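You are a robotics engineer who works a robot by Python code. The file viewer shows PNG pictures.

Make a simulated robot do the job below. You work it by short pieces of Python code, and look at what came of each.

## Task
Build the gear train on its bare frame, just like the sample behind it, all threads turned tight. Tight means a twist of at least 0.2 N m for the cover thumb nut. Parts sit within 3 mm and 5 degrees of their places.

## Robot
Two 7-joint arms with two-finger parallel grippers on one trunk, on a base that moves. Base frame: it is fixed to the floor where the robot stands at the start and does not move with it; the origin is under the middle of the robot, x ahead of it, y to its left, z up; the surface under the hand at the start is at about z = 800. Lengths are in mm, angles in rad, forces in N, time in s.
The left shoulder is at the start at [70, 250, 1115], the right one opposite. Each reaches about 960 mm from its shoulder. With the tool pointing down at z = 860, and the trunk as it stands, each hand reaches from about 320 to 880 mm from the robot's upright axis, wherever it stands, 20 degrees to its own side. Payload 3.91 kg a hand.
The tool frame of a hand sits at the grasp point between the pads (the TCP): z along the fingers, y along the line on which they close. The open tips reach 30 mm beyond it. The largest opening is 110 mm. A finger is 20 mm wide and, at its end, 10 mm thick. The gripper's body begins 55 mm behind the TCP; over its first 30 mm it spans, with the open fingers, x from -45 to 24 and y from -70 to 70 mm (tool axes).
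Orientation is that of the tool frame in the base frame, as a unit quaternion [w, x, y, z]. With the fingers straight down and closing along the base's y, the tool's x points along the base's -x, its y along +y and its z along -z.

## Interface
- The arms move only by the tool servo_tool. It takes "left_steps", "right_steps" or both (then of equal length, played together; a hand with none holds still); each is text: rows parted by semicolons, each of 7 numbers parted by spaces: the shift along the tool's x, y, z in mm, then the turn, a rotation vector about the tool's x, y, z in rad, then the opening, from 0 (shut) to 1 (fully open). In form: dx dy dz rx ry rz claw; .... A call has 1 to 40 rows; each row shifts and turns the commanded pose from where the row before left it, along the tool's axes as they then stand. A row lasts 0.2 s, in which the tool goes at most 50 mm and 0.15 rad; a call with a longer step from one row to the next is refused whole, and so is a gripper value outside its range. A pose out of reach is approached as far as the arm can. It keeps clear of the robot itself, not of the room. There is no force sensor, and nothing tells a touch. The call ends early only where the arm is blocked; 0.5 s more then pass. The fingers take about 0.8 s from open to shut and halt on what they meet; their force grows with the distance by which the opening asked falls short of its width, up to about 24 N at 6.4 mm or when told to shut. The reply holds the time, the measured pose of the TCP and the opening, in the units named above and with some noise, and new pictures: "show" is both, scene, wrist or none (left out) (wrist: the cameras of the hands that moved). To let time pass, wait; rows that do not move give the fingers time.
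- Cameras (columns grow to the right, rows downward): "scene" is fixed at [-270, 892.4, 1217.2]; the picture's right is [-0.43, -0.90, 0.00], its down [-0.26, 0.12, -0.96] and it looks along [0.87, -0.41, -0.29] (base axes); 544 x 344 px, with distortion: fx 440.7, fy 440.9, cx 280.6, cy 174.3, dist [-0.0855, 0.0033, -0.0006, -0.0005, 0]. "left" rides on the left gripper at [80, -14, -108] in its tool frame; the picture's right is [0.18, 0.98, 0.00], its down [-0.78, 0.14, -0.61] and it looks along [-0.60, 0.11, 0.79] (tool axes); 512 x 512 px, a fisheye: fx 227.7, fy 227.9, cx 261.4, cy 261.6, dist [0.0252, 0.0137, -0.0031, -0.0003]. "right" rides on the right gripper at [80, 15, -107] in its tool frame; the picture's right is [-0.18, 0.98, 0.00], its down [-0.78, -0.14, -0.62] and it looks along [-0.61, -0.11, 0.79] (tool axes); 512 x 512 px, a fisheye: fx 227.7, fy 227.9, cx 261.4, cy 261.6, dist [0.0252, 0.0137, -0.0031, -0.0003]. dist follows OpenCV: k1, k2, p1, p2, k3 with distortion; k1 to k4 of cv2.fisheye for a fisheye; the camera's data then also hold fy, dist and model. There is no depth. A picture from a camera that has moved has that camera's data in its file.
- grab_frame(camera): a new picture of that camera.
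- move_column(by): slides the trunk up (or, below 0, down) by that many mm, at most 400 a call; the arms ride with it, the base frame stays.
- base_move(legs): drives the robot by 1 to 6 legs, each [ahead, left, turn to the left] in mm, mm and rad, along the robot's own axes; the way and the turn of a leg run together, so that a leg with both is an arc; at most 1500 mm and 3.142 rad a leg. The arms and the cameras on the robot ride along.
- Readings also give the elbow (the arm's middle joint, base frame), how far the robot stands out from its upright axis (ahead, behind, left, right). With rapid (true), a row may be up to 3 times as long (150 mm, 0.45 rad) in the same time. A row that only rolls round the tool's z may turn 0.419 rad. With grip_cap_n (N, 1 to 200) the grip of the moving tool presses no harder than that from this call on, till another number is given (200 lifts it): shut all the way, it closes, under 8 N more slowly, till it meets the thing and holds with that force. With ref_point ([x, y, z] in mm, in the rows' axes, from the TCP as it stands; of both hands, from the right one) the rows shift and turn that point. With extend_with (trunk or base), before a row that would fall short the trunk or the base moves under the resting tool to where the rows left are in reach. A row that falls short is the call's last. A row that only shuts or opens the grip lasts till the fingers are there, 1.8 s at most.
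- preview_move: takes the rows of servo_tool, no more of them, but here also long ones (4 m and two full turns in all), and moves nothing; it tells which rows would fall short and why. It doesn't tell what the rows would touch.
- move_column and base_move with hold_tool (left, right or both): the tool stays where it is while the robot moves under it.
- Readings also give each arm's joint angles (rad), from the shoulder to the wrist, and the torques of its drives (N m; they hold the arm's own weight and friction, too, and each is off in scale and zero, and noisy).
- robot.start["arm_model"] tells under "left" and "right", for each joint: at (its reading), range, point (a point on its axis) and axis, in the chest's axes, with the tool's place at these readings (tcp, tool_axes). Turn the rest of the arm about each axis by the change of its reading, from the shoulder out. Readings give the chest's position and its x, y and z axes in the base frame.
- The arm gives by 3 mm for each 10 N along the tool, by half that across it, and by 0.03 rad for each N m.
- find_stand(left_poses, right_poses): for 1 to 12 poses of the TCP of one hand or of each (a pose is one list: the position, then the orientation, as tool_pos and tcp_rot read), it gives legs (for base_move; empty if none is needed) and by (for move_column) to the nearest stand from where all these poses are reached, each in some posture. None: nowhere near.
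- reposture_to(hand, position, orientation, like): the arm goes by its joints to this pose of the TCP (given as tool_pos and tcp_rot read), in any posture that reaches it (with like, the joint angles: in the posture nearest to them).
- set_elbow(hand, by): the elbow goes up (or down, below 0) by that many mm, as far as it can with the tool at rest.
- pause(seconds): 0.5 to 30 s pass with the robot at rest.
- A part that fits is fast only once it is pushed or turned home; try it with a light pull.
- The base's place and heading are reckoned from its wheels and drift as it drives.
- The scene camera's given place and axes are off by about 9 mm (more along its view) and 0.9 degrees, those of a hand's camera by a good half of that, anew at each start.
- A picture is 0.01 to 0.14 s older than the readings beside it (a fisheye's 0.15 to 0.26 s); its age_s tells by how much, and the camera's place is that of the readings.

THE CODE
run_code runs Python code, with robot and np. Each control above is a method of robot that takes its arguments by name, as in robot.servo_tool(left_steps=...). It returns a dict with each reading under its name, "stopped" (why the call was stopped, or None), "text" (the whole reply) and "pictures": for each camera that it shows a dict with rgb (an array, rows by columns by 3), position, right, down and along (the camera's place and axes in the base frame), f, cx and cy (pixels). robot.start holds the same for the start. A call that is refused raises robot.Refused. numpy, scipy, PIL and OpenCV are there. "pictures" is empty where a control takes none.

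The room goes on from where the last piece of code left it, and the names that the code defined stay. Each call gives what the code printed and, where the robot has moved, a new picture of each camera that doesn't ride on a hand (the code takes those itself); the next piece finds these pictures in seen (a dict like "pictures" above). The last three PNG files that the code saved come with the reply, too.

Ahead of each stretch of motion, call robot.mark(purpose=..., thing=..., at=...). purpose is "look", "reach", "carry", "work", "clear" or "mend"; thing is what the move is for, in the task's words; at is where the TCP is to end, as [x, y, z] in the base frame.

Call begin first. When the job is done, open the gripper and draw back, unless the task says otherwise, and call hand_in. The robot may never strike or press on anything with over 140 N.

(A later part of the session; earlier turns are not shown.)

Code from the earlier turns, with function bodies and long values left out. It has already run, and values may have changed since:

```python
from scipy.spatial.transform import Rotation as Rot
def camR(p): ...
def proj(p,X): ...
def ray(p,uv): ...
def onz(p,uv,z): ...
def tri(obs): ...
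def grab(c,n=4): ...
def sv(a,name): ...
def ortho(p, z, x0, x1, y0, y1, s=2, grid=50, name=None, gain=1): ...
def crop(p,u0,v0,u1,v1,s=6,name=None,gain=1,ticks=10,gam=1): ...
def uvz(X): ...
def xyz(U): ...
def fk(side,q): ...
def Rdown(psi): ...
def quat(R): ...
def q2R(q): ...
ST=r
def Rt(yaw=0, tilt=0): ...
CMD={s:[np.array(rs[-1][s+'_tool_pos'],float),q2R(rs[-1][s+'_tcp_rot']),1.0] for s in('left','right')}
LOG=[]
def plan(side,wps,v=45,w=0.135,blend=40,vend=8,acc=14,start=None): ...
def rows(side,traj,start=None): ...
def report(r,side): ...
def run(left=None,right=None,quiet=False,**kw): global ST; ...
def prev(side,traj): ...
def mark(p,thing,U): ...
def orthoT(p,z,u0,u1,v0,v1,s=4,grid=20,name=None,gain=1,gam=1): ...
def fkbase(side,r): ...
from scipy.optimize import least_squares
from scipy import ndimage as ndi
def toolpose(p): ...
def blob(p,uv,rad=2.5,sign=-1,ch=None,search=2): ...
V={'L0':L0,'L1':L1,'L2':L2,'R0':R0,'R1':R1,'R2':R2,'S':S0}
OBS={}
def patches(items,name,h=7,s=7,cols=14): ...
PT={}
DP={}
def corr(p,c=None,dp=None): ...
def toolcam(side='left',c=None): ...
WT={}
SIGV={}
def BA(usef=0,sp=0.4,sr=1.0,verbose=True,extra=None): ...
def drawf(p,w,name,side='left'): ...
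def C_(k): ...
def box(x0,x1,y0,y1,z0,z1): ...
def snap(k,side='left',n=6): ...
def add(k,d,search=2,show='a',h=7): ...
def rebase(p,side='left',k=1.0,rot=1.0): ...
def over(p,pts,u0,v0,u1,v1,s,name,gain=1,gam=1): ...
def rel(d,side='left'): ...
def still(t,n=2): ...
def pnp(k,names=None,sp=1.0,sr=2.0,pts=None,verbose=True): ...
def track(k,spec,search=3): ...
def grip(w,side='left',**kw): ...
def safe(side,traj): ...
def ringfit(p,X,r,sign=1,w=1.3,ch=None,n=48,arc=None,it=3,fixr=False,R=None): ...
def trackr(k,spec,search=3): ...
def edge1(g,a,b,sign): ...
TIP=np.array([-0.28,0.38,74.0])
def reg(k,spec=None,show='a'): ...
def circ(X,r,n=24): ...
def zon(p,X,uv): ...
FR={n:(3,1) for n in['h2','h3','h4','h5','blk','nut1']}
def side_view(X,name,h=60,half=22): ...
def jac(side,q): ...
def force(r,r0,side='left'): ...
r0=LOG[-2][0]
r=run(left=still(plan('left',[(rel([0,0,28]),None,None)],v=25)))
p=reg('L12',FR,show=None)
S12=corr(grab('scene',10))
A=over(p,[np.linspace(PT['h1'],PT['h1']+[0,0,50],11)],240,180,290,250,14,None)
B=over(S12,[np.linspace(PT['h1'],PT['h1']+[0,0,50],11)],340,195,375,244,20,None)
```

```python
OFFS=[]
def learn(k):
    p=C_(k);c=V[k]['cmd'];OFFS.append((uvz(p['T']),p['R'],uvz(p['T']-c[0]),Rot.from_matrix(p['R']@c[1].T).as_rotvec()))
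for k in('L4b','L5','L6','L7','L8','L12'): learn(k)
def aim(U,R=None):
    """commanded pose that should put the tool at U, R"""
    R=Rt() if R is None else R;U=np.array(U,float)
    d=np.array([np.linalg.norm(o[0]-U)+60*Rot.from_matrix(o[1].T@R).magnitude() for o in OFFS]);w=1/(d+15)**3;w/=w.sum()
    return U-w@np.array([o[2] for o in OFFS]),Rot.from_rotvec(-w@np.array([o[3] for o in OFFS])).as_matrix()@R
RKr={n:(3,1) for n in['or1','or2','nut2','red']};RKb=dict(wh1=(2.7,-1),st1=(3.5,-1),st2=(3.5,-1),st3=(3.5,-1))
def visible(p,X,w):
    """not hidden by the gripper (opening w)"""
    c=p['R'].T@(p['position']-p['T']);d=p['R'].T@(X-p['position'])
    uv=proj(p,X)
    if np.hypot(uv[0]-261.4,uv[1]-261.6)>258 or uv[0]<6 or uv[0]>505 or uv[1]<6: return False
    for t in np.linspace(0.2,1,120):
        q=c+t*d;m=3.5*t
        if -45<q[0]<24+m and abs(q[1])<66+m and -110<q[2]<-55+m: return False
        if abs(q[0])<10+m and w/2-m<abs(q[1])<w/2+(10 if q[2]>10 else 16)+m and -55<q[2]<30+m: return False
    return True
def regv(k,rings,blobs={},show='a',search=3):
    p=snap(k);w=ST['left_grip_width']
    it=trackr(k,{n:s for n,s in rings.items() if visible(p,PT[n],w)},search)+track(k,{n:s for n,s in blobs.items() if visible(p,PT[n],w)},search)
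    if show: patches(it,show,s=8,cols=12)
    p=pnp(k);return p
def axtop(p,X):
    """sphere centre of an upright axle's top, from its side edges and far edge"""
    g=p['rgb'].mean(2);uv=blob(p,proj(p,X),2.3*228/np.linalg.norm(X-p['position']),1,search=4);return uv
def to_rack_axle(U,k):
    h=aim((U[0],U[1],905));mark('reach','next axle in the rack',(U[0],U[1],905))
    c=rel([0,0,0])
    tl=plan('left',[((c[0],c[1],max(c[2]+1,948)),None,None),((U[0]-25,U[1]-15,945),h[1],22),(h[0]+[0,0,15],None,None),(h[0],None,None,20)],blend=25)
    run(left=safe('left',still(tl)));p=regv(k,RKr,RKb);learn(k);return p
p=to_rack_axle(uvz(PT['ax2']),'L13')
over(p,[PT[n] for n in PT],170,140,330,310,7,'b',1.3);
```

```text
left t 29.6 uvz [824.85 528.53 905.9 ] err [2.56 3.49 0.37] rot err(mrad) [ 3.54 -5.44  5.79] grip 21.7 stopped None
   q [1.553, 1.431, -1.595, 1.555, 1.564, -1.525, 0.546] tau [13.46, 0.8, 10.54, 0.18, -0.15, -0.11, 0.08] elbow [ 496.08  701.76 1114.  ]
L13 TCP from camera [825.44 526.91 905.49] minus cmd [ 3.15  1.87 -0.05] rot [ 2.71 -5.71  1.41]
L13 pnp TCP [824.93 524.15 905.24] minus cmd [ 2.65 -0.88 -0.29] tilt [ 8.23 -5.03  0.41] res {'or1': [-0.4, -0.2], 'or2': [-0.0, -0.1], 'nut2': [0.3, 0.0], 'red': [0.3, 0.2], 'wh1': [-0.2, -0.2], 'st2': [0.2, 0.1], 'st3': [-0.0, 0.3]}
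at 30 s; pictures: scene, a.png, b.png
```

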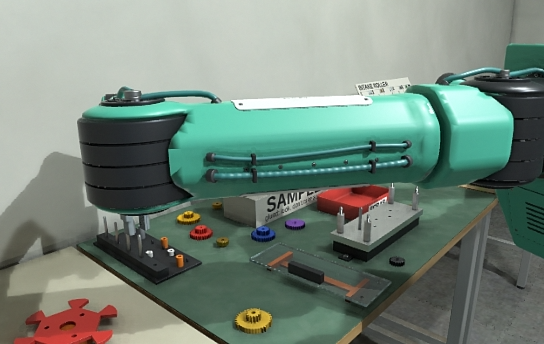

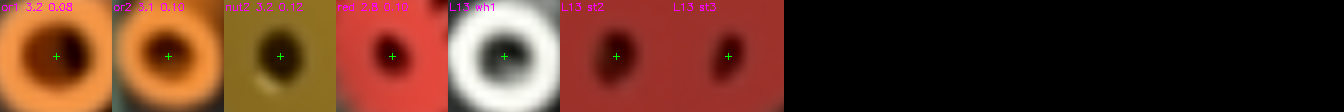

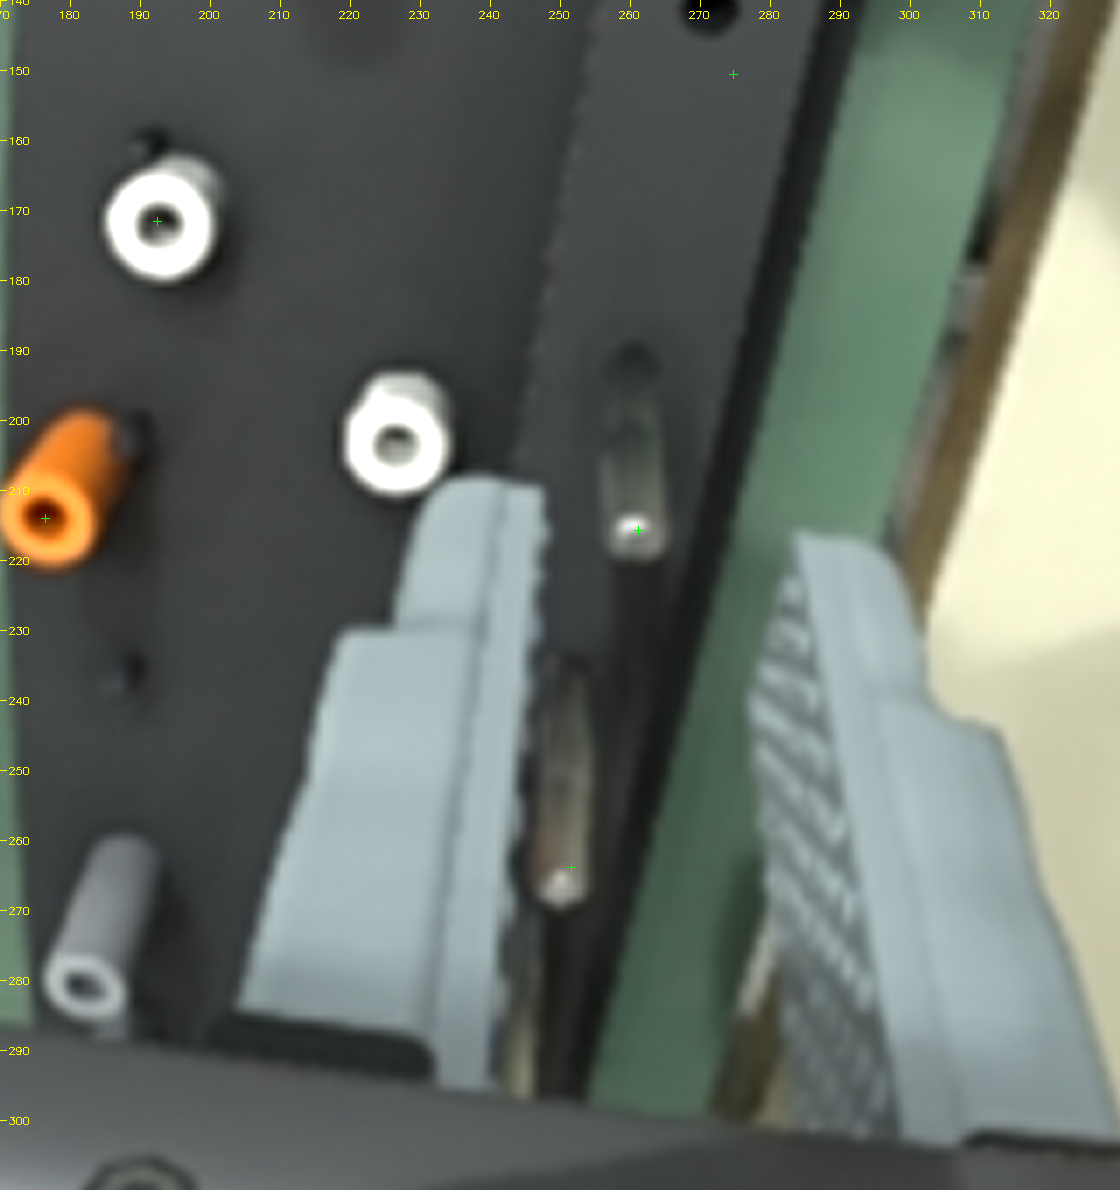

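```python
it=add('L13',dict(ax2=(260.5,215.7,3,1),ax3=(250,266.3,2.6,1),wh2=(226.5,203.3,3.2),gr1=(182,280.7,2.6),rh1=(271.3,141,4)),search=1)
it+=add('L1',dict(wh2=(315.3,211.7,0),gr1=(304.7,255.3,0)))+add('S',dict(gr1=(141.3,224.7,0),wh1=(171,249.5,0)))
for k in[('L1','wh2'),('L1','gr1'),('S','gr1'),('S','wh1')]: WT[k]=0.5
SIGV['L1']=SIGV['R1']=3
patches(it,'a')
BA(usef=1/0.7,sp=1.2,sr=2.5,verbose=0)
for n in('ax2','ax3','wh1','wh2','gr1','or1','or2','h1','h2'): print(n,uvz(PT[n]))
p=C_('L13');A=onz(p,OBS['L13','ax2'],PT['ax2'][2]);d=uvz(A-p['T']);print('TCP',uvz(p['T']),'axle rel',d)
def fetch_axle(d,hole,k):
    # d: axle top sphere centre relative to the TCP
    mark('reach','next axle in the rack',rel([d[0],d[1],d[2]+13]))
    run(left=still(plan('left',[(rel([d[0],d[1],-5]),None,None),(rel([d[0],d[1],d[2]+13]),None,12)],v=14,blend=4),1),quiet=True)
    r=grip(0);g_=regv(k+'g',RKr,dict(RKb,wh2=(2.7,-1),gr1=(2.7,-1)),show=None)
    H=uvz(PT[hole]);h=aim((H[0],H[1],H[2]+74+7))
    mark('carry','axle to its hole in the frame',(H[0],H[1],H[2]+81))
    c=rel([0,0,0])
    tl=plan('left',[(c+[0,0,24],None,None,15),(c+[-25,-25,105],h[1],None),((h[0][0]+3,h[0][1]+8,995),None,None),(h[0]+[0,0,40],None,None),(h[0],None,None,25)],blend=25)
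    run(left=safe('left',still(tl)))
    return g_
g_=fetch_axle(d,'h2','L13')
print('grasped top in tool',g_['R'].T@(PT['ax2']-g_['T']))
p=regv('L14',{n:(3,1) for n in['h3','h4','h5','blk','nut1']});learn('L14')
S14=corr(grab('scene',8))
A=over(p,[circ(PT['h2'],3)],240,180,290,250,14,None);B=over(S14,[np.linspace(PT['h2'],PT['h2']+[0,0,50],11)],355,192,390,241,20,None);sv(np.hstack([A,B]),'b')
```

```text
cost 48.1 n 297
left [-9.1   0.39  7.76 -4.97 -3.72  0.19] +- [0.54 0.47 0.68 2.03 2.54 1.82]
right [ 2.44  2.61  4.83 -0.77  7.78 -2.1 ] scene [12.48  1.23 -7.81  3.6   1.45  4.08] odo [ 0.94  2.18 -0.55]
ax2 [822.45 523.56 864.75]
ax3 [868.64 523.32 863.81]
wh1 [814.66 462.74 813.2 ]
wh2 [841.15 495.54 812.09]
gr1 [925.14 457.12 834.51]
or1 [765.17 478.36 822.96]
or2 [853.06 451.05 822.75]
h1 [555.68 180.33 836.81]
h2 [539.3  146.17 836.76]
TCP [824.83 525.04 905.18] axle rel [ -2.45  -1.67 -40.44]
left t 31.8 uvz [823.28 524.85 877.9 ] err [ 3.44  1.48 -0.2 ] rot err(mrad) [ 3.97 -3.49  3.83] grip 4.5 stopped None
   q [1.504, 1.426, -1.611, 1.557, 1.559, -1.466, 0.555] tau [14.23, 0.35, 10.4, 0.28, -0.06, -0.08, 0.1] elbow [ 498.12  702.37 1109.2 ]
L13g TCP from camera [823.06 524.4  877.16] minus cmd [ 3.22  1.04 -0.93] rot [ 2.9  -0.42  3.67]
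L13g pnp TCP [822.54 522.18 877.73] minus cmd [ 2.7  -1.19 -0.37] tilt [ 4.43 -0.01  1.79] res {'or1': [-0.2, -0.0], 'or2': [-0.1, -0.2], 'nut2': [0.2, 0.0], 'red': [-0.1, 0.1], 'wh1': [-0.1, 0.0], 'st2': [0.1, 0.1], 'st3': [-0.0, 0.1], 'wh2': [0.3, -0.1]}
left t 36.4 uvz [541.14 148.57 917.3 ] err [ 4.79  2.42 -3.19] rot err(mrad) [ 5.65 -5.71  3.11] grip 4.5 stopped None
   q [1.607, 0.799, -1.618, 2.293, 1.574, -1.539, 1.915] tau [18.33, 0.15, 8.39, -0.42, -0.17, -0.01, 0.03] elbow [ 648.01  503.18 1122.1 ]
grasped top in tool [ 0.06  1.32 12.99]
L14 TCP from camera [539.1  146.99 915.92] minus cmd [ 2.75  0.85 -4.57] rot [ 3.16 -2.3   1.42]
L14 pnp TCP [539.47 146.71 917.3 ] minus cmd [ 3.12  0.57 -3.19] tilt [ 3.35 -2.03  1.13] res {'h3': [0.2, -0.1], 'h4': [-0.2, 0.2], 'h5': [-0.1, 0.1], 'blk': [0.0, -0.0], 'nut1': [0.0, -0.1]}
at 36 s; pictures: scene, a.png, b.png
```

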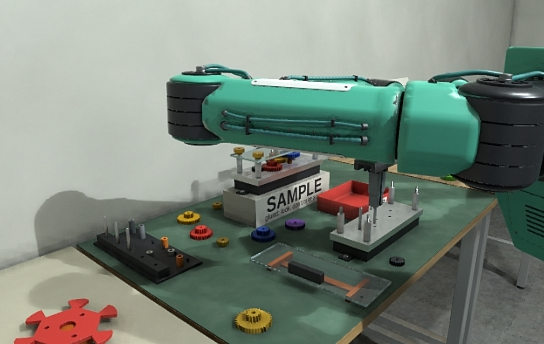

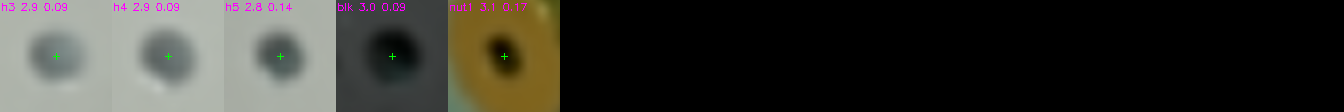

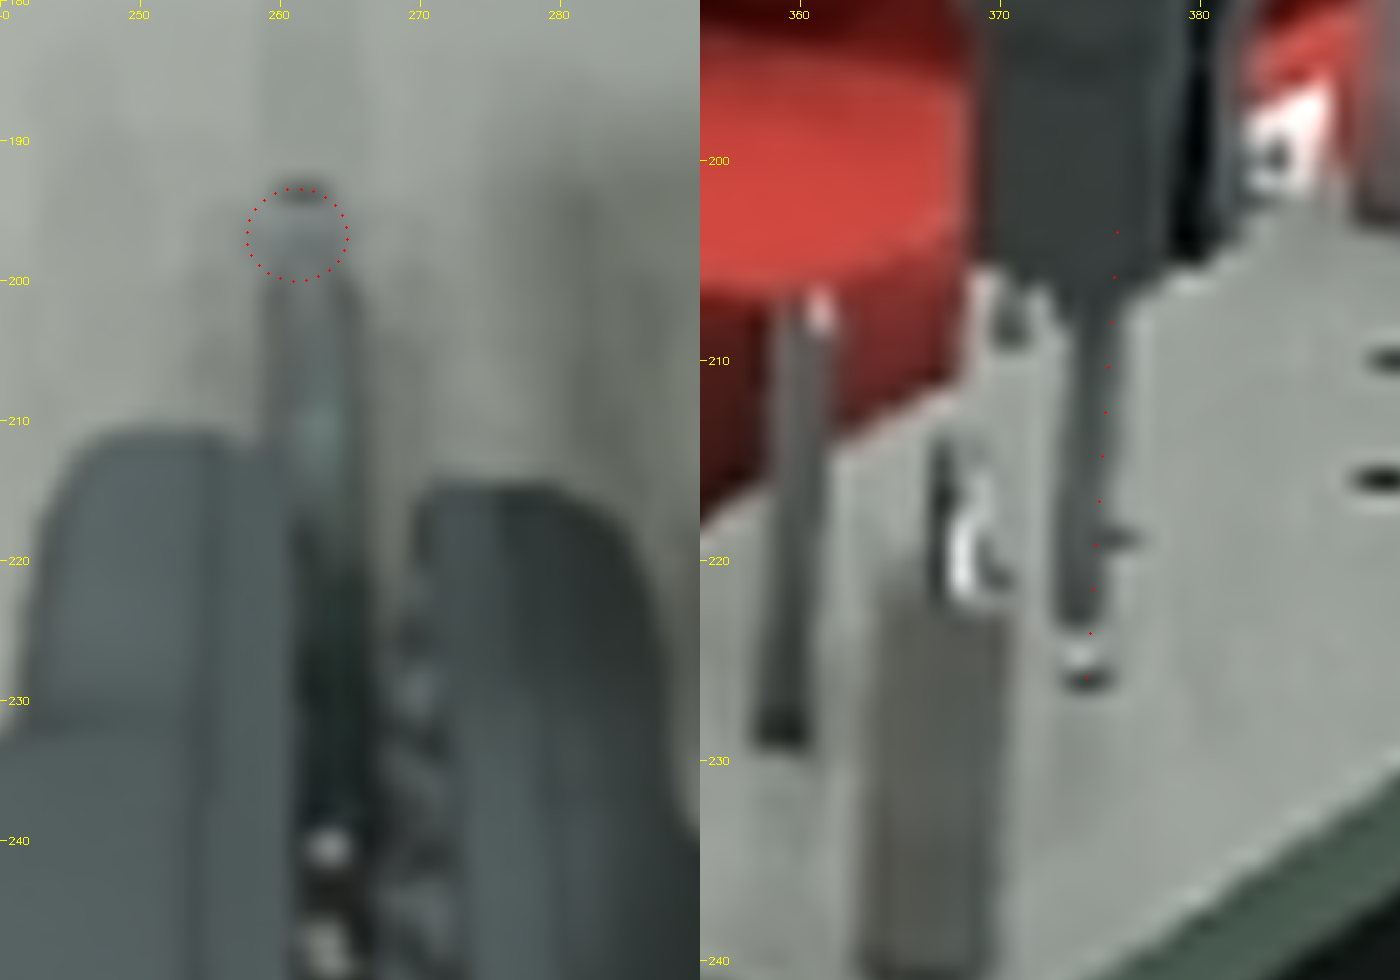

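```python
def insert_axle(k,hole,tipx,topz,rings):
    p=C_(k);tip=p['T']+p['R']@np.array([tipx,0.35,topz+58.5]);d=uvz(PT[hole]-tip);print('tip to hole',d)
    dz=(PT[hole][2]+45.5+topz)-p['T'][2]
    mark('work','axle into its hole',uvz(p['T'])+[d[0],d[1],dz])
    r0=ST;b0=blob(p,(264,240.5),2,1,search=3)
    r=run(left=still(plan('left',[(rel([d[0],d[1],min(d[2]+5,-1)]),None,None,4),(rel([d[0],d[1],d[2]-4]),None,None,3.5),(rel([d[0],d[1],dz-2.5]),None,None,6)],vend=3,blend=1.5)))
    q=regv(k+'i',rings,show=None);print('force',force(r,r0),'slip px',blob(q,b0,2,1,search=4)-b0,'axle top centre above plate',q['T'][2]-topz-PT[hole][2])
    A=over(q,[circ(PT[hole],3)],240,180,290,250,10,None);B=side_view(PT[hole],None)[:700];sv(np.hstack([A,B]),'b')
insert_axle('L14','h2',0.0,13.0,{n:(3,1) for n in['h3','h4','h5','blk','nut1']})
```

```text
tip to hole [ 0.03 -1.01 -9.04]
left t 38.1 uvz [539.43 146.27 897.6 ] err [3.05 1.14 1.65] rot err(mrad) [ 5.22 -7.66  3.11] grip 4.5 stopped None
   q [1.571, 0.791, -1.642, 2.29, 1.518, -1.522, 1.923] tau [14.73, -0.98, 4.77, -0.06, -0.02, 0.3, 0.04] elbow [ 645.31  499.91 1109.7 ]
L14i TCP from camera [539.2  144.46 897.13] minus cmd [ 2.82 -0.68  1.18] rot [ 5.56 -8.21  1.99]
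L14i pnp TCP [538.03 145.19 896.92] minus cmd [1.65 0.06 0.97] tilt [ 5.56 -7.71  1.94] res {'h3': [0.1, -0.2], 'h4': [-0.0, 0.0], 'h5': [0.0, 0.3], 'blk': [0.0, -0.0], 'nut1': [-0.0, -0.1]}
force [ -1.4   -1.24 -11.44] slip px [-5.13 -3.43] axle top centre above plate 47.1616463105787
at 38 s; pictures: scene, b.png
```

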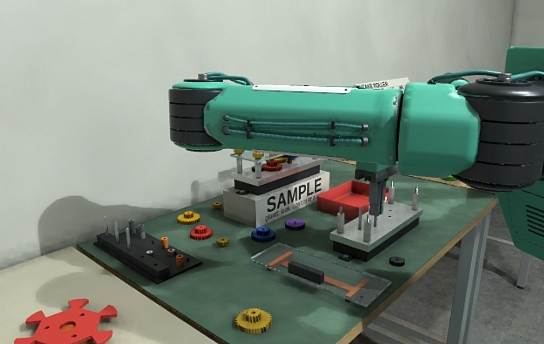

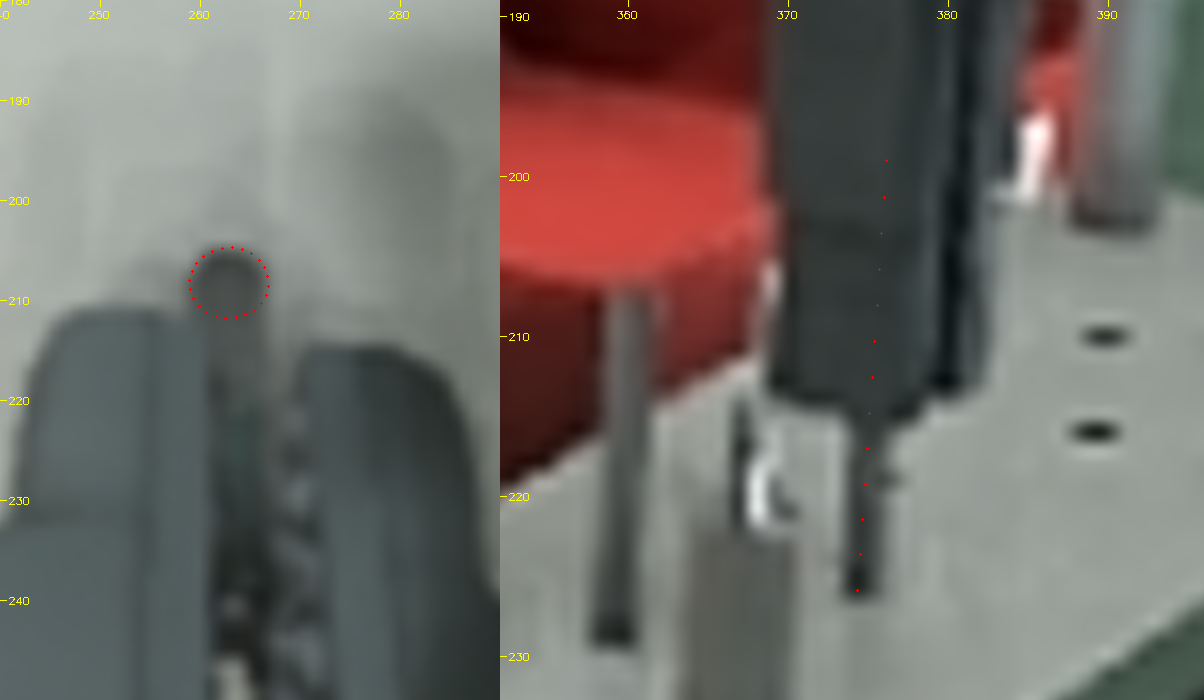

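```python
RKb.update(wh2=(2.7,-1),gr1=(2.7,-1));RKr.update(rh1=(3,1));PT['rh1']=onz(C_('L13'),OBS['L13','rh1'],815.)
RKr.pop('rh1')
def let_go(thing,w=14,up=2.5):
    mark('clear',thing,rel([0,0,up]))
    run(left=[(CMD['left'][0]+[0,0,up/2],CMD['left'][1],w/110),(CMD['left'][0]+[0,0,up],CMD['left'][1],w/110),(CMD['left'][0]+[0,0,up],CMD['left'][1],w/110)],quiet=True)
let_go('second axle')
p=to_rack_axle(uvz(PT['ax3']),'L15')
uv=axtop(p,PT['ax3']);A=onz(p,uv,864.5);d=uvz(A-p['T']);print(uv,uvz(A),d)
over(p,[A]+[PT[n] for n in PT if n!='ax3'],150,120,330,310,6,'b',1.3);
```

```text
left t 43.4 uvz [866.08 525.45 905.6 ] err [-0.35  1.03  0.24] rot err(mrad) [ 7.09 -0.52  5.44] grip 21.8 stopped None
   q [1.532, 1.332, -1.578, 1.384, 1.571, -1.525, 0.483] tau [16.57, 1.32, 10.31, -0.37, -0.08, -0.3, 0.02] elbow [ 526.32  678.64 1112.8 ]
L15 TCP from camera [866.99 524.39 904.4 ] minus cmd [ 0.56 -0.03 -0.96] rot [4.6  0.22 3.13]
L15 pnp TCP [867.02 522.76 904.44] minus cmd [ 0.59 -1.65 -0.92] tilt [4.86 1.06 2.67] res {'or1': [-0.0, 0.1], 'or2': [0.0, -0.1], 'nut2': [-0.0, 0.1], 'red': [-0.1, -0.0], 'wh1': [-0.2, -0.4], 'st2': [0.1, 0.1], 'wh2': [0.1, 0.4], 'gr1': [0.0, -0.2]}
[261.85 219.67] [867.32 522.44 864.5 ] [  0.3   -0.32 -39.94]
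at 43 s; pictures: scene, a.png, b.png
```

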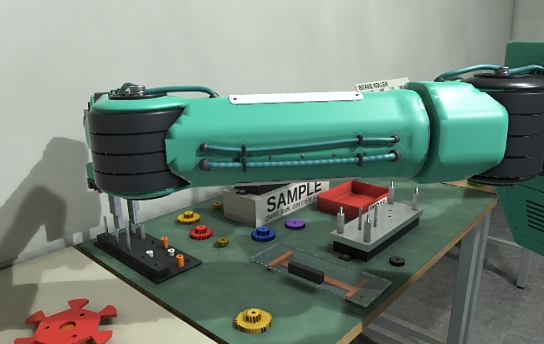

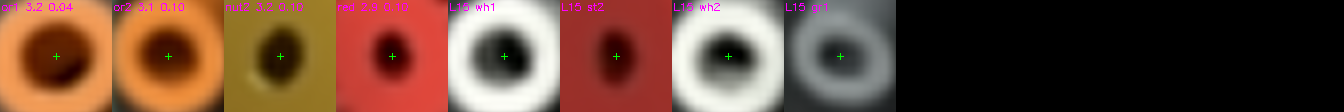

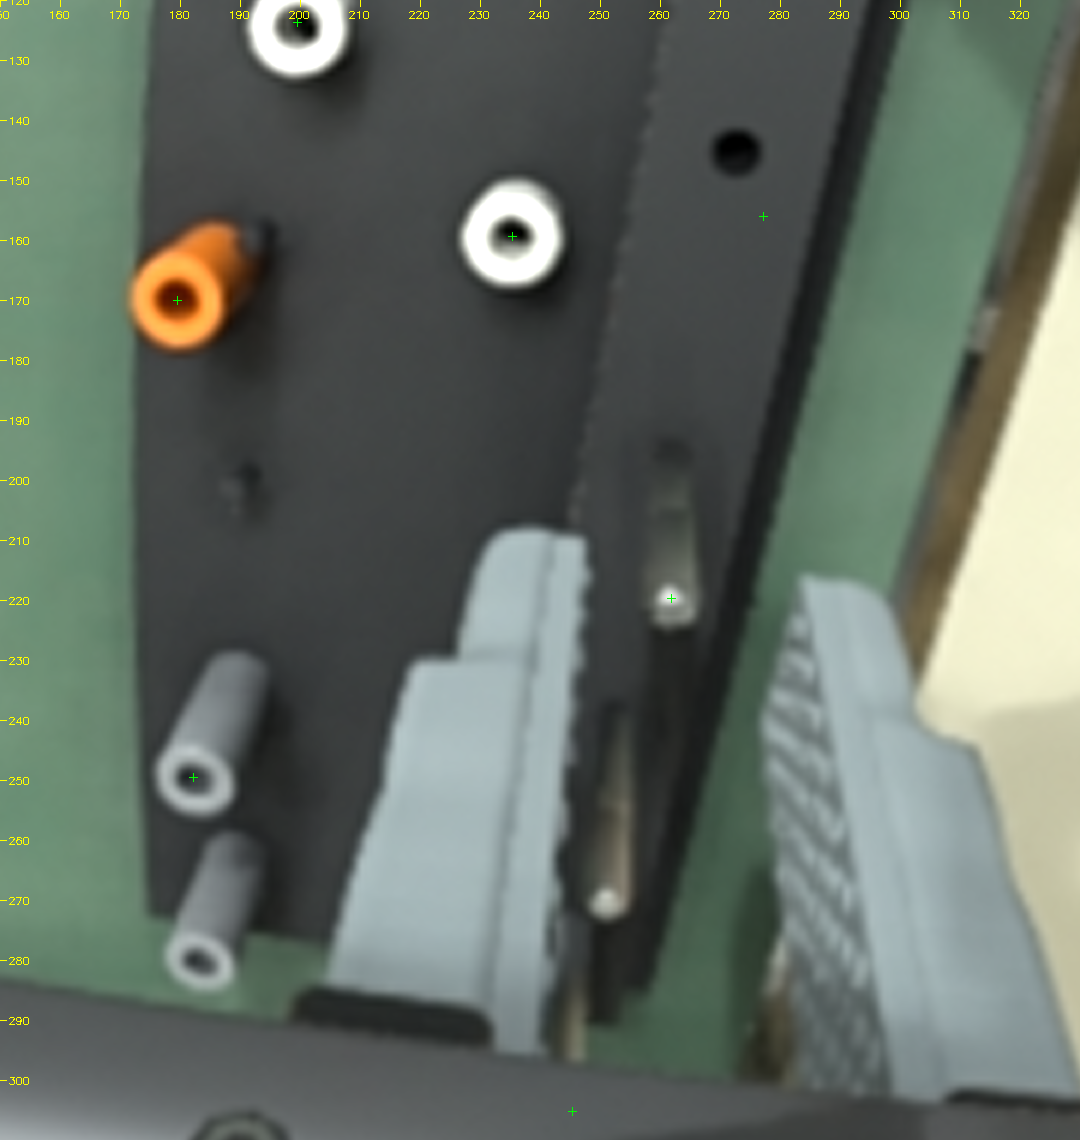

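```python
add('L15',dict(gr2=(183.3,280,2.4)),search=1);add('L1',dict(gr2=(306.7,269,0)));add('S',dict(gr2=(130.8,220,0)));WT['L1','gr2']=WT['S','gr2']=0.5
A3=A
g_=fetch_axle(d,'h3','L15')
gt=g_['R'].T@(A3-g_['T']);print('grasped top in tool',gt)
FR3={n:(3,1) for n in['h4','h5','blk','nut1']}
p=regv('L16',FR3);learn('L16')
def hover_view(p,hole):
    A=over(p,[circ(PT[hole],3)],240,180,290,250,10,None);B=side_view(PT[hole],None)[:700];sv(np.hstack([A,B]),'b')
hover_view(p,'h3');print('tip to hole',uvz(PT['h3']-p['T']-p['R']@[gt[0],0.35,gt[2]+58.5]))
```

```text
left t 45.4 uvz [868.51 526.43 879.3 ] err [1.78 2.34 0.88] rot err(mrad) [-0.48 -7.06  5.47] grip 4.6 stopped None
   q [1.484, 1.33, -1.585, 1.379, 1.571, -1.463, 0.478] tau [14.91, 3.03, 9.32, -0.45, -0.26, -0.3, 0.03] elbow [ 525.21  678.38 1107.4 ]
L15g TCP from camera [867.43 525.02 877.93] minus cmd [ 0.7   0.93 -0.49] rot [ 1.45 -6.92  5.3 ]
L15g pnp TCP [867.13 523.07 878.42] minus cmd [ 0.4  -1.03  0.  ] tilt [ 1.42 -6.87  3.88] res {'or1': [0.0, 0.1], 'or2': [0.1, -0.0], 'red': [0.0, -0.0], 'wh1': [-0.2, -0.4], 'wh2': [0.1, 0.5], 'gr1': [-0.1, -0.1]}
left t 49.5 uvz [554.48 112.27 919.1 ] err [ 1.83  2.22 -1.73] rot err(mrad) [ 3.98 -5.85 -1.07] grip 4.6 stopped None
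   q [1.609, 0.709, -1.62, 2.192, 1.573, -1.536, 1.904] tau [20.97, 0.02, 9.21, -0.17, -0.02, -0.17, 0.06] elbow [ 654.82  470.85 1125.  ]
grasped top in tool [-0.16 -0.56 13.93]
L16 TCP from camera [554.22 110.79 918.55] minus cmd [ 1.57  0.74 -2.28] rot [ 4.64 -6.24 -0.54]
L16 pnp TCP [554.04 110.21 918.25] minus cmd [ 1.4   0.16 -2.58] tilt [ 4.67 -6.09 -1.52] res {'h4': [0.0, -0.0], 'h5': [-0.1, 0.1], 'blk': [-0.0, -0.0], 'nut1': [0.0, -0.2]}
tip to hole [ 1.29 -0.39 -8.94]
at 50 s; pictures: scene, a.png, b.png
```

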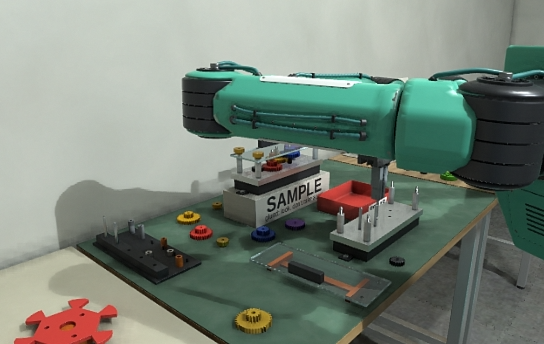

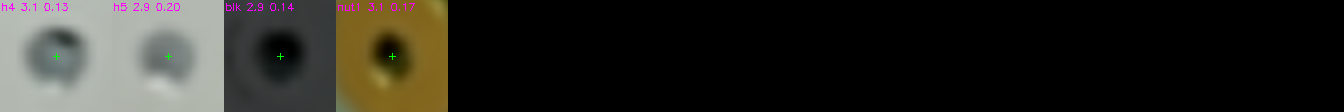

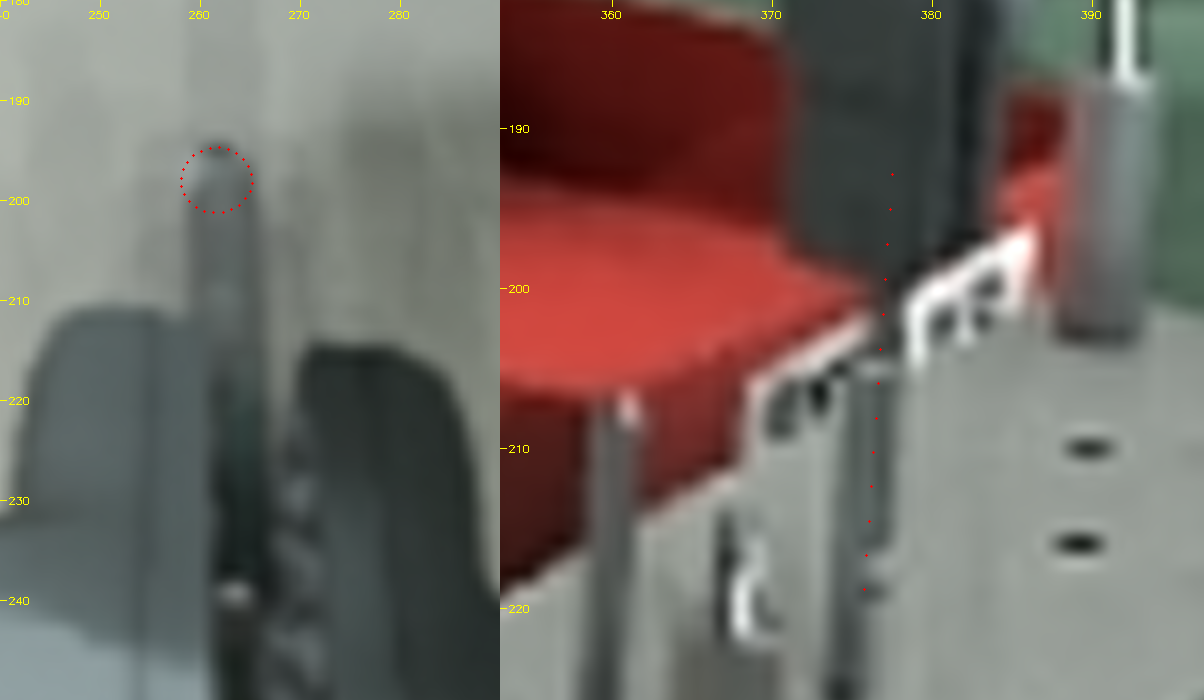

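```python
insert_axle('L16','h3',gt[0],gt[2],FR3)
crop(V['L16'],0,0,512,330,2.6,name='a',ticks=50);
```

```text
tip to hole [ 1.29 -0.39 -8.94]
left t 51.2 uvz [556.07 111.65 898.2 ] err [2.13 1.99 1.81] rot err(mrad) [ 1.6  -7.38 -1.06] grip 4.6 stopped None
   q [1.571, 0.709, -1.641, 2.185, 1.522, -1.515, 1.901] tau [14.95, -0.47, 3.94, -0.43, -0.17, -0.13, 0.06] elbow [ 654.19  469.71 1112.2 ]
L16i TCP from camera [554.41 110.81 897.64] minus cmd [0.47 1.14 1.25] rot [ 2.09 -9.   -0.25]
L16i pnp TCP [554.96 110.16 898.09] minus cmd [1.02 0.49 1.7 ] tilt [ 1.49 -8.86 -1.72] res {'h4': [0.0, 0.1], 'h5': [0.0, 0.1], 'blk': [-0.1, -0.0], 'nut1': [-0.1, -0.2]}
force [  0.52  -0.58 -16.3 ] slip px [0.38 0.07] axle top centre above plate 47.28256167455163
at 51 s; pictures: scene, b.png, a.png
```

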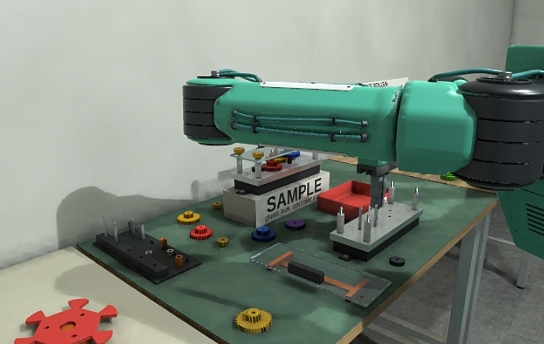

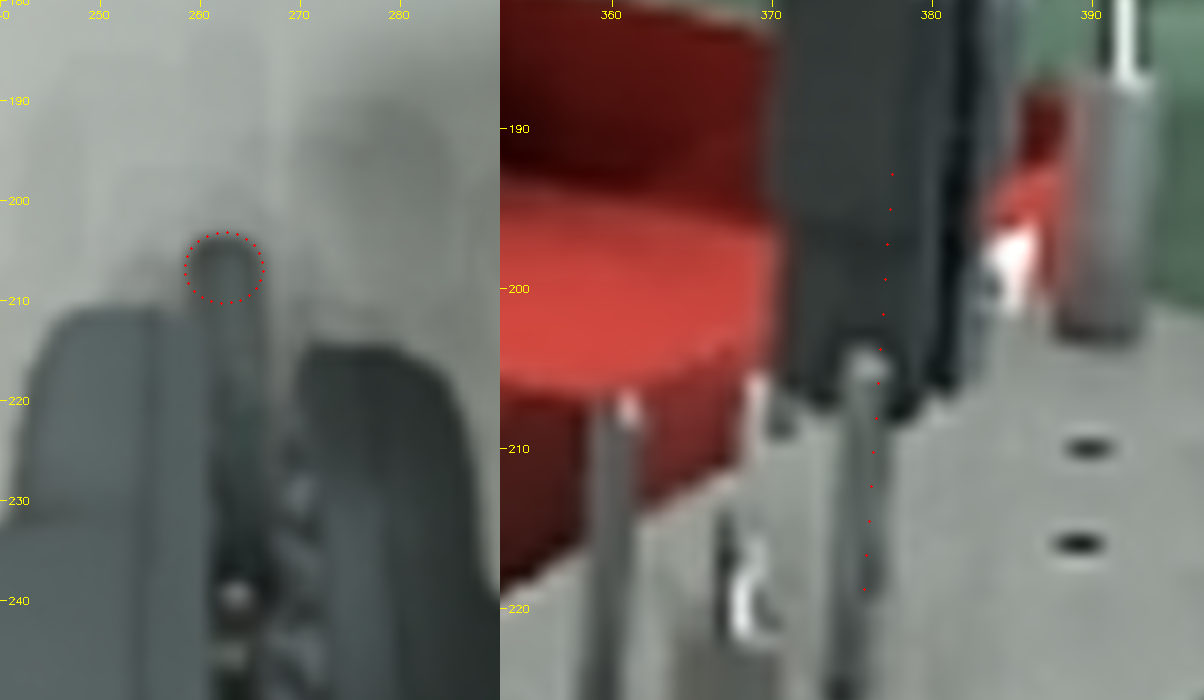

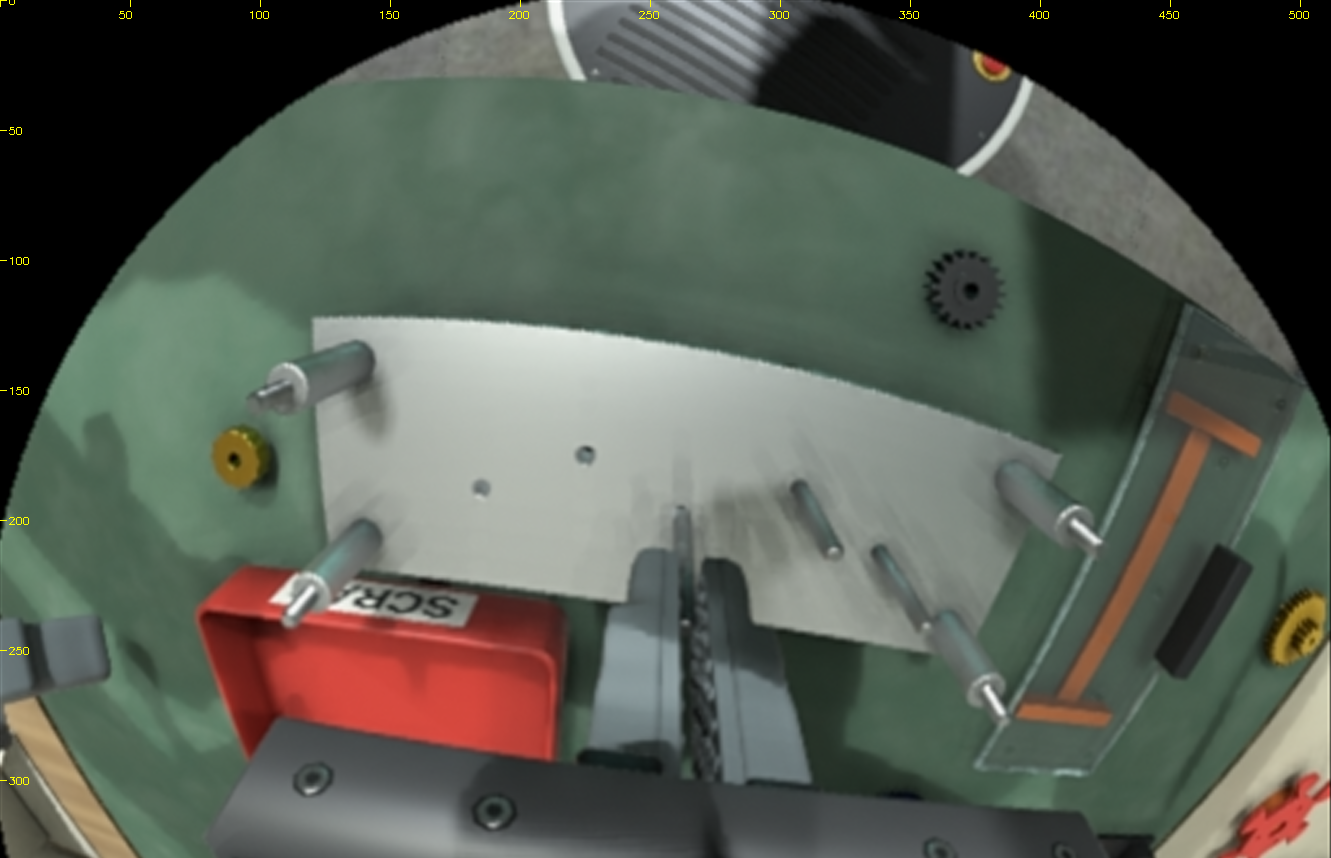

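```python
ZP=836.9
def edgescan(p,A,B,nrm,n=40,w=3.0,sign=-1):
    """edge offsets (mm along nrm) of the level line A-B; sign=-1: darker outside"""
    g=p['rgb'].mean(2);P=np.linspace(A,B,n);o=np.arange(-w,w,0.05)
    uv=proj(p,P[:,None,:]+o[None,:,None]*nrm)
    pr=ndi.map_coordinates(g,[uv[...,1],uv[...,0]],order=3,mode='nearest');d=ndi.gaussian_filter1d(pr,5,axis=1,order=1,mode='nearest')*sign
    j=d.argmax(1);return P,o[j],d.max(1)*20*((j>2)&(j<len(o)-3))
eu=xyz([1,0,0]);ev=xyz([0,1,0])
ED={'near':((502,-8),(502,228),-eu),'far':((593.5,-8),(593.5,228),eu),'right':((504,-12),(591,-12),-ev),'left':((504,233),(591,233),ev)}
for k in('L6','L14','L16','L16i'):
    p=C_(k)
    for n,(a,b,nr) in ED.items():
        P,o,s=edgescan(p,xyz([*a,ZP]),xyz([*b,ZP]),nr,w=5);Q=uvz(P+o[:,None]*nr);ok=(s>15)&np.array([visible(p,x,5) for x in P])
        i,j=(1,0) if n in('near','far') else (0,1);c0=110 if i else 548
        f=least_squares(lambda x:x[0]+x[1]*(Q[ok,i]-c0)-Q[ok,j],[np.median(Q[ok,j]),0],loss='cauchy',f_scale=0.2)
        print(k,n,ok.sum(),round(f.x[0],2),round(1000*f.x[1],1),np.round(np.median(abs(f.fun)),2),end=' | ')
    print()
let_go('third axle')
PT['ax4']=xyz([912.4,522.6,864.5])
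p=to_rack_axle(uvz(PT['ax4']),'L17')
uv=axtop(p,PT['ax4']);A=onz(p,uv,864.5);d=uvz(A-p['T']);print(uv,uvz(A),d)
over(p,[A]+[PT[n] for n in PT if n[:2]!='ax'],0,0,400,320,3.3,'b',1.1);
```

```text
L6 near 40 501.99 6.4 0.08 | L6 far 27 592.27 5.2 0.1 | L6 right 1 -14.9 0.0 0.0 | L6 left 35 234.47 -6.8 0.11 | 
L14 near 40 501.98 6.7 0.11 | L14 far 24 592.28 7.0 0.21 | L14 right 17 -15.45 -14.3 0.13 | L14 left 25 234.54 -5.6 0.05 | 
L16 near 40 501.91 6.6 0.08 | L16 far 25 592.27 6.4 0.19 | L16 right 27 -15.48 -11.4 0.08 | L16 left 17 234.37 -6.1 0.04 | 
L16i near 40 502.02 6.7 0.05 | L16i far 25 592.24 5.9 0.19 | L16i right 27 -15.44 -10.5 0.08 | L16i left 16 234.3 -8.6 0.04 | 
left t 56.2 uvz [912.82 528.66 905.6 ] err [ 1.36  4.52 -0.2 ] rot err(mrad) [ 6.43 -2.64  4.37] grip 21.7 stopped None
   q [1.573, 1.223, -1.618, 1.182, 1.585, -1.522, 0.386] tau [18.88, -0.75, 9.62, -0.29, -0.17, -0.22, 0.08] elbow [ 556.58  648.59 1115.6 ]
L17 TCP from camera [912.96 526.98 905.89] minus cmd [1.5  2.84 0.09] rot [ 7.02 -4.67  3.31]
L17 pnp TCP [912.37 524.39 904.83] minus cmd [ 0.91  0.25 -0.97] tilt [ 8.74 -4.46  3.75] res {'or2': [-0.1, 0.3], 'red': [0.7, -0.0], 'wh1': [-0.4, -0.9], 'wh2': [0.1, 0.1], 'gr1': [-0.1, -0.0]}
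[258.41 216.59] [911.32 521.57 864.5 ] [ -1.05  -2.82 -40.33]
at 56 s; pictures: scene, a.png, b.png
```

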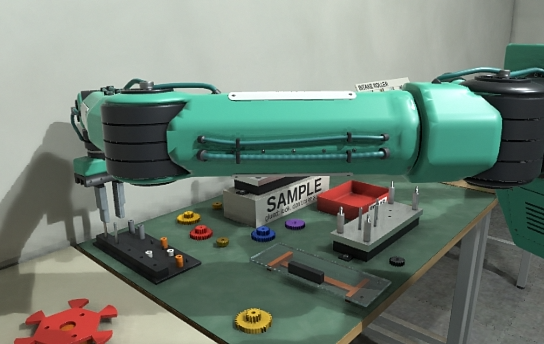

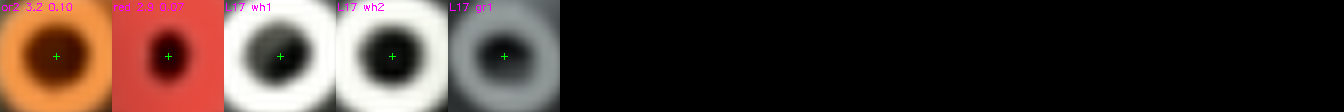

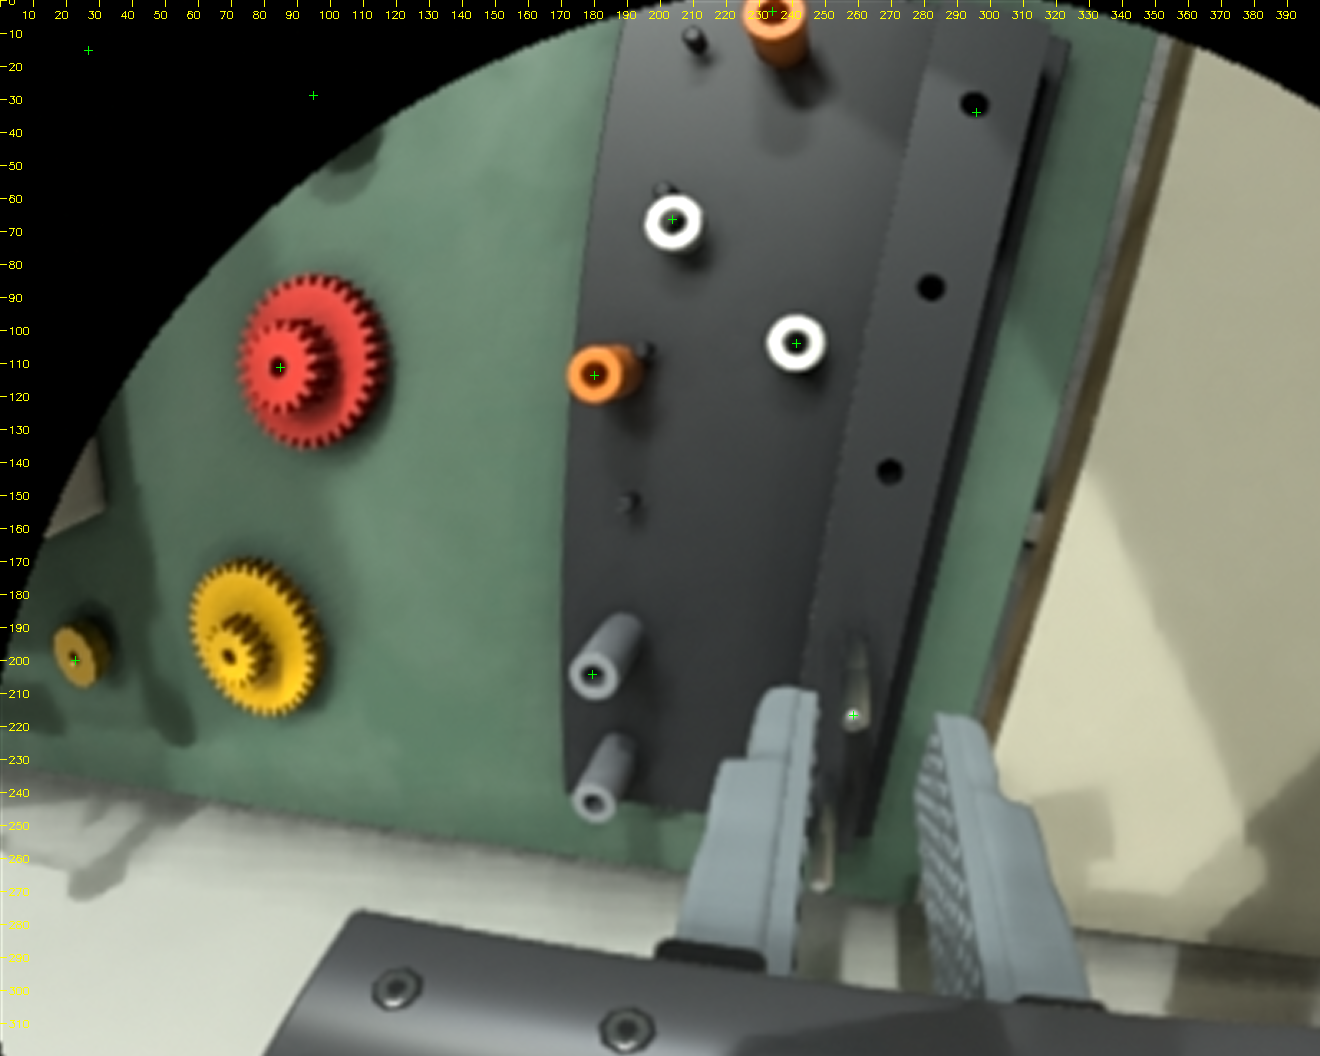

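```python
def PL(a,b,z=ZP):
    """plate coordinates (a across, b along, from its centre) to base"""
    e=-0.0066;return xyz([547.12+a*np.cos(e)-b*np.sin(e),109.47+a*np.sin(e)+b*np.cos(e),z])
pa=PL(1,0)-PL(0,0);pb=PL(0,1)-PL(0,0)
EDP={'near':(PL(-45.14,-120),PL(-45.14,120),-pa),'far':(PL(45.14,-95),PL(45.14,95),pa),'right':(PL(-42,-124.93),PL(42,-124.93),-pb),'left':(PL(-42,124.93),PL(42,124.93),pb)}
def pnpf(k,rings={},edges=('near','far','right','left'),w0=4.0,show=None,sp=1.2,sr=2.5,hide=None):
    if k not in V: snap(k)
    w=ST['left_grip_width'];p=corr(V[k]);DP[k]=np.zeros(6)
    trackr(k,{n:s for n,s in rings.items() if visible(p,PT[n],w)})
    ns=[n for kk,n in OBS if kk==k and n in PT];X=np.array([PT[n] for n in ns]).reshape(-1,3);U=np.array([OBS[k,n] for n in ns]).reshape(-1,2)
    for ww in(w0,1.5):
        p=C_(k);E=[]
        for n in edges:
            a,b,nr=EDP[n];P,o,s=edgescan(p,a,b,nr,n=40 if n in('near','far') else 20,w=ww)
            ok=(s>12)&np.array([visible(p,x,w) and not(hide and hide(p,x)) for x in P])
            if ok.sum()>3: E.append((n,proj(p,(P+o[:,None]*nr)[ok]),a,nr))
        def f(d):
            q=corr(V[k],dp=d);out=[((proj(q,X)-U)/0.25).ravel() if len(X) else np.zeros(0),d[:3]/sp,d[3:]/sr]
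            for n,uv,a,nr in E: out.append((np.atleast_2d(onz(q,uv,ZP))-a)@nr/0.3)
            return np.concatenate(out)
        s=least_squares(f,DP[k],loss='soft_l1',f_scale=1);s=least_squares(f,s.x,loss='cauchy',f_scale=1);DP[k]=s.x
    p=C_(k);c=V[k]['cmd']
    print(k,'pnp TCP',uvz(p['T']),'minus cmd',uvz(p['T']-c[0]),'tilt',1000*uvz(Rot.from_matrix(p['R']@c[1].T).as_rotvec()),'corr',s.x,{n:(len(uv),round(float(np.median(abs((np.atleast_2d(onz(p,uv,ZP))-a)@nr))),2)) for n,uv,a,nr in E},{n:np.round(e,1).tolist() for n,e in zip(ns,proj(p,X)-U)} if len(X) else '')
    return p
add('L17',dict(gr2=(180,243,2.6),yel1=(69.5,198.7,2.4),nut3=(22.3,199.3,1.8),rh1=(295.3,31.7,4),rh2=(282.3,87,4),rh3=(269.7,143,4)),search=1);add('L15',dict(rh2=(272.7,145.3,4)),search=1)
A4=A
g_=fetch_axle(d,'h4','L17')
gt=g_['R'].T@(A4-g_['T']);print('grasped top in tool',gt)
p=pnpf('L18',{n:(3,1) for n in['h5','blk','nut1']});learn('L18')
hover_view(p,'h4');print('tip to hole',uvz(PT['h4']-p['T']-p['R']@[gt[0],0.35,gt[2]+58.5]))
```

```text
left t 57.8 uvz [913.16 524.11 879.5 ] err [2.75 2.79 1.03] rot err(mrad) [-0.29 -5.26  6.33] grip 4.7 stopped None
   q [1.52, 1.216, -1.618, 1.18, 1.593, -1.466, 0.389] tau [18.64, 0.55, 9.4, 0.24, -0.03, -0.12, 0.1] elbow [ 558.28  648.69 1108.4 ]
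L17g TCP from camera [912.02 524.13 878.66] minus cmd [1.61 2.81 0.19] rot [-0.74 -5.74  3.65]
L17g pnp TCP [911.9  520.78 878.79] minus cmd [ 1.49 -0.54  0.32] tilt [-0.01 -4.75  4.75] res {'or2': [-0.0, 0.5], 'red': [0.3, -0.2], 'wh1': [-0.5, -0.8], 'wh2': [-0.0, 0.2], 'gr1': [0.2, 0.0]}
left t 63.2 uvz [540.69  79.1  918.5 ] err [ 2.58  1.73 -2.23] rot err(mrad) [ 2.34 -2.86  2.04] grip 4.7 stopped None
   q [1.625, 0.609, -1.646, 2.15, 1.58, -1.51, 1.967] tau [21.44, 0.33, 9.06, -0.01, -0.07, -0.15, 0.0] elbow [ 659.92  428.52 1132.8 ]
grasped top in tool [ 0.64  0.86 14.28]
L18 TCP from camera [541.17  78.09 917.35] minus cmd [ 3.07  0.71 -3.38] rot [ 4.88 -5.7   1.42]
L18 pnp TCP [540.46  77.67 917.21] minus cmd [ 2.35  0.29 -3.52] tilt [ 4.99 -5.25  1.58] corr [-0.48 -0.67 -0.14 -0.09  0.45  0.16] {'near': (40, 0.12), 'far': (23, 0.19), 'right': (18, 0.12), 'left': (9, 0.06)} {'h5': [0.1, 0.2], 'blk': [-0.0, 0.1], 'nut1': [-0.0, -0.3]}
tip to hole [ 0.25 -0.54 -7.4 ]
at 63 s; pictures: scene, b.png
```

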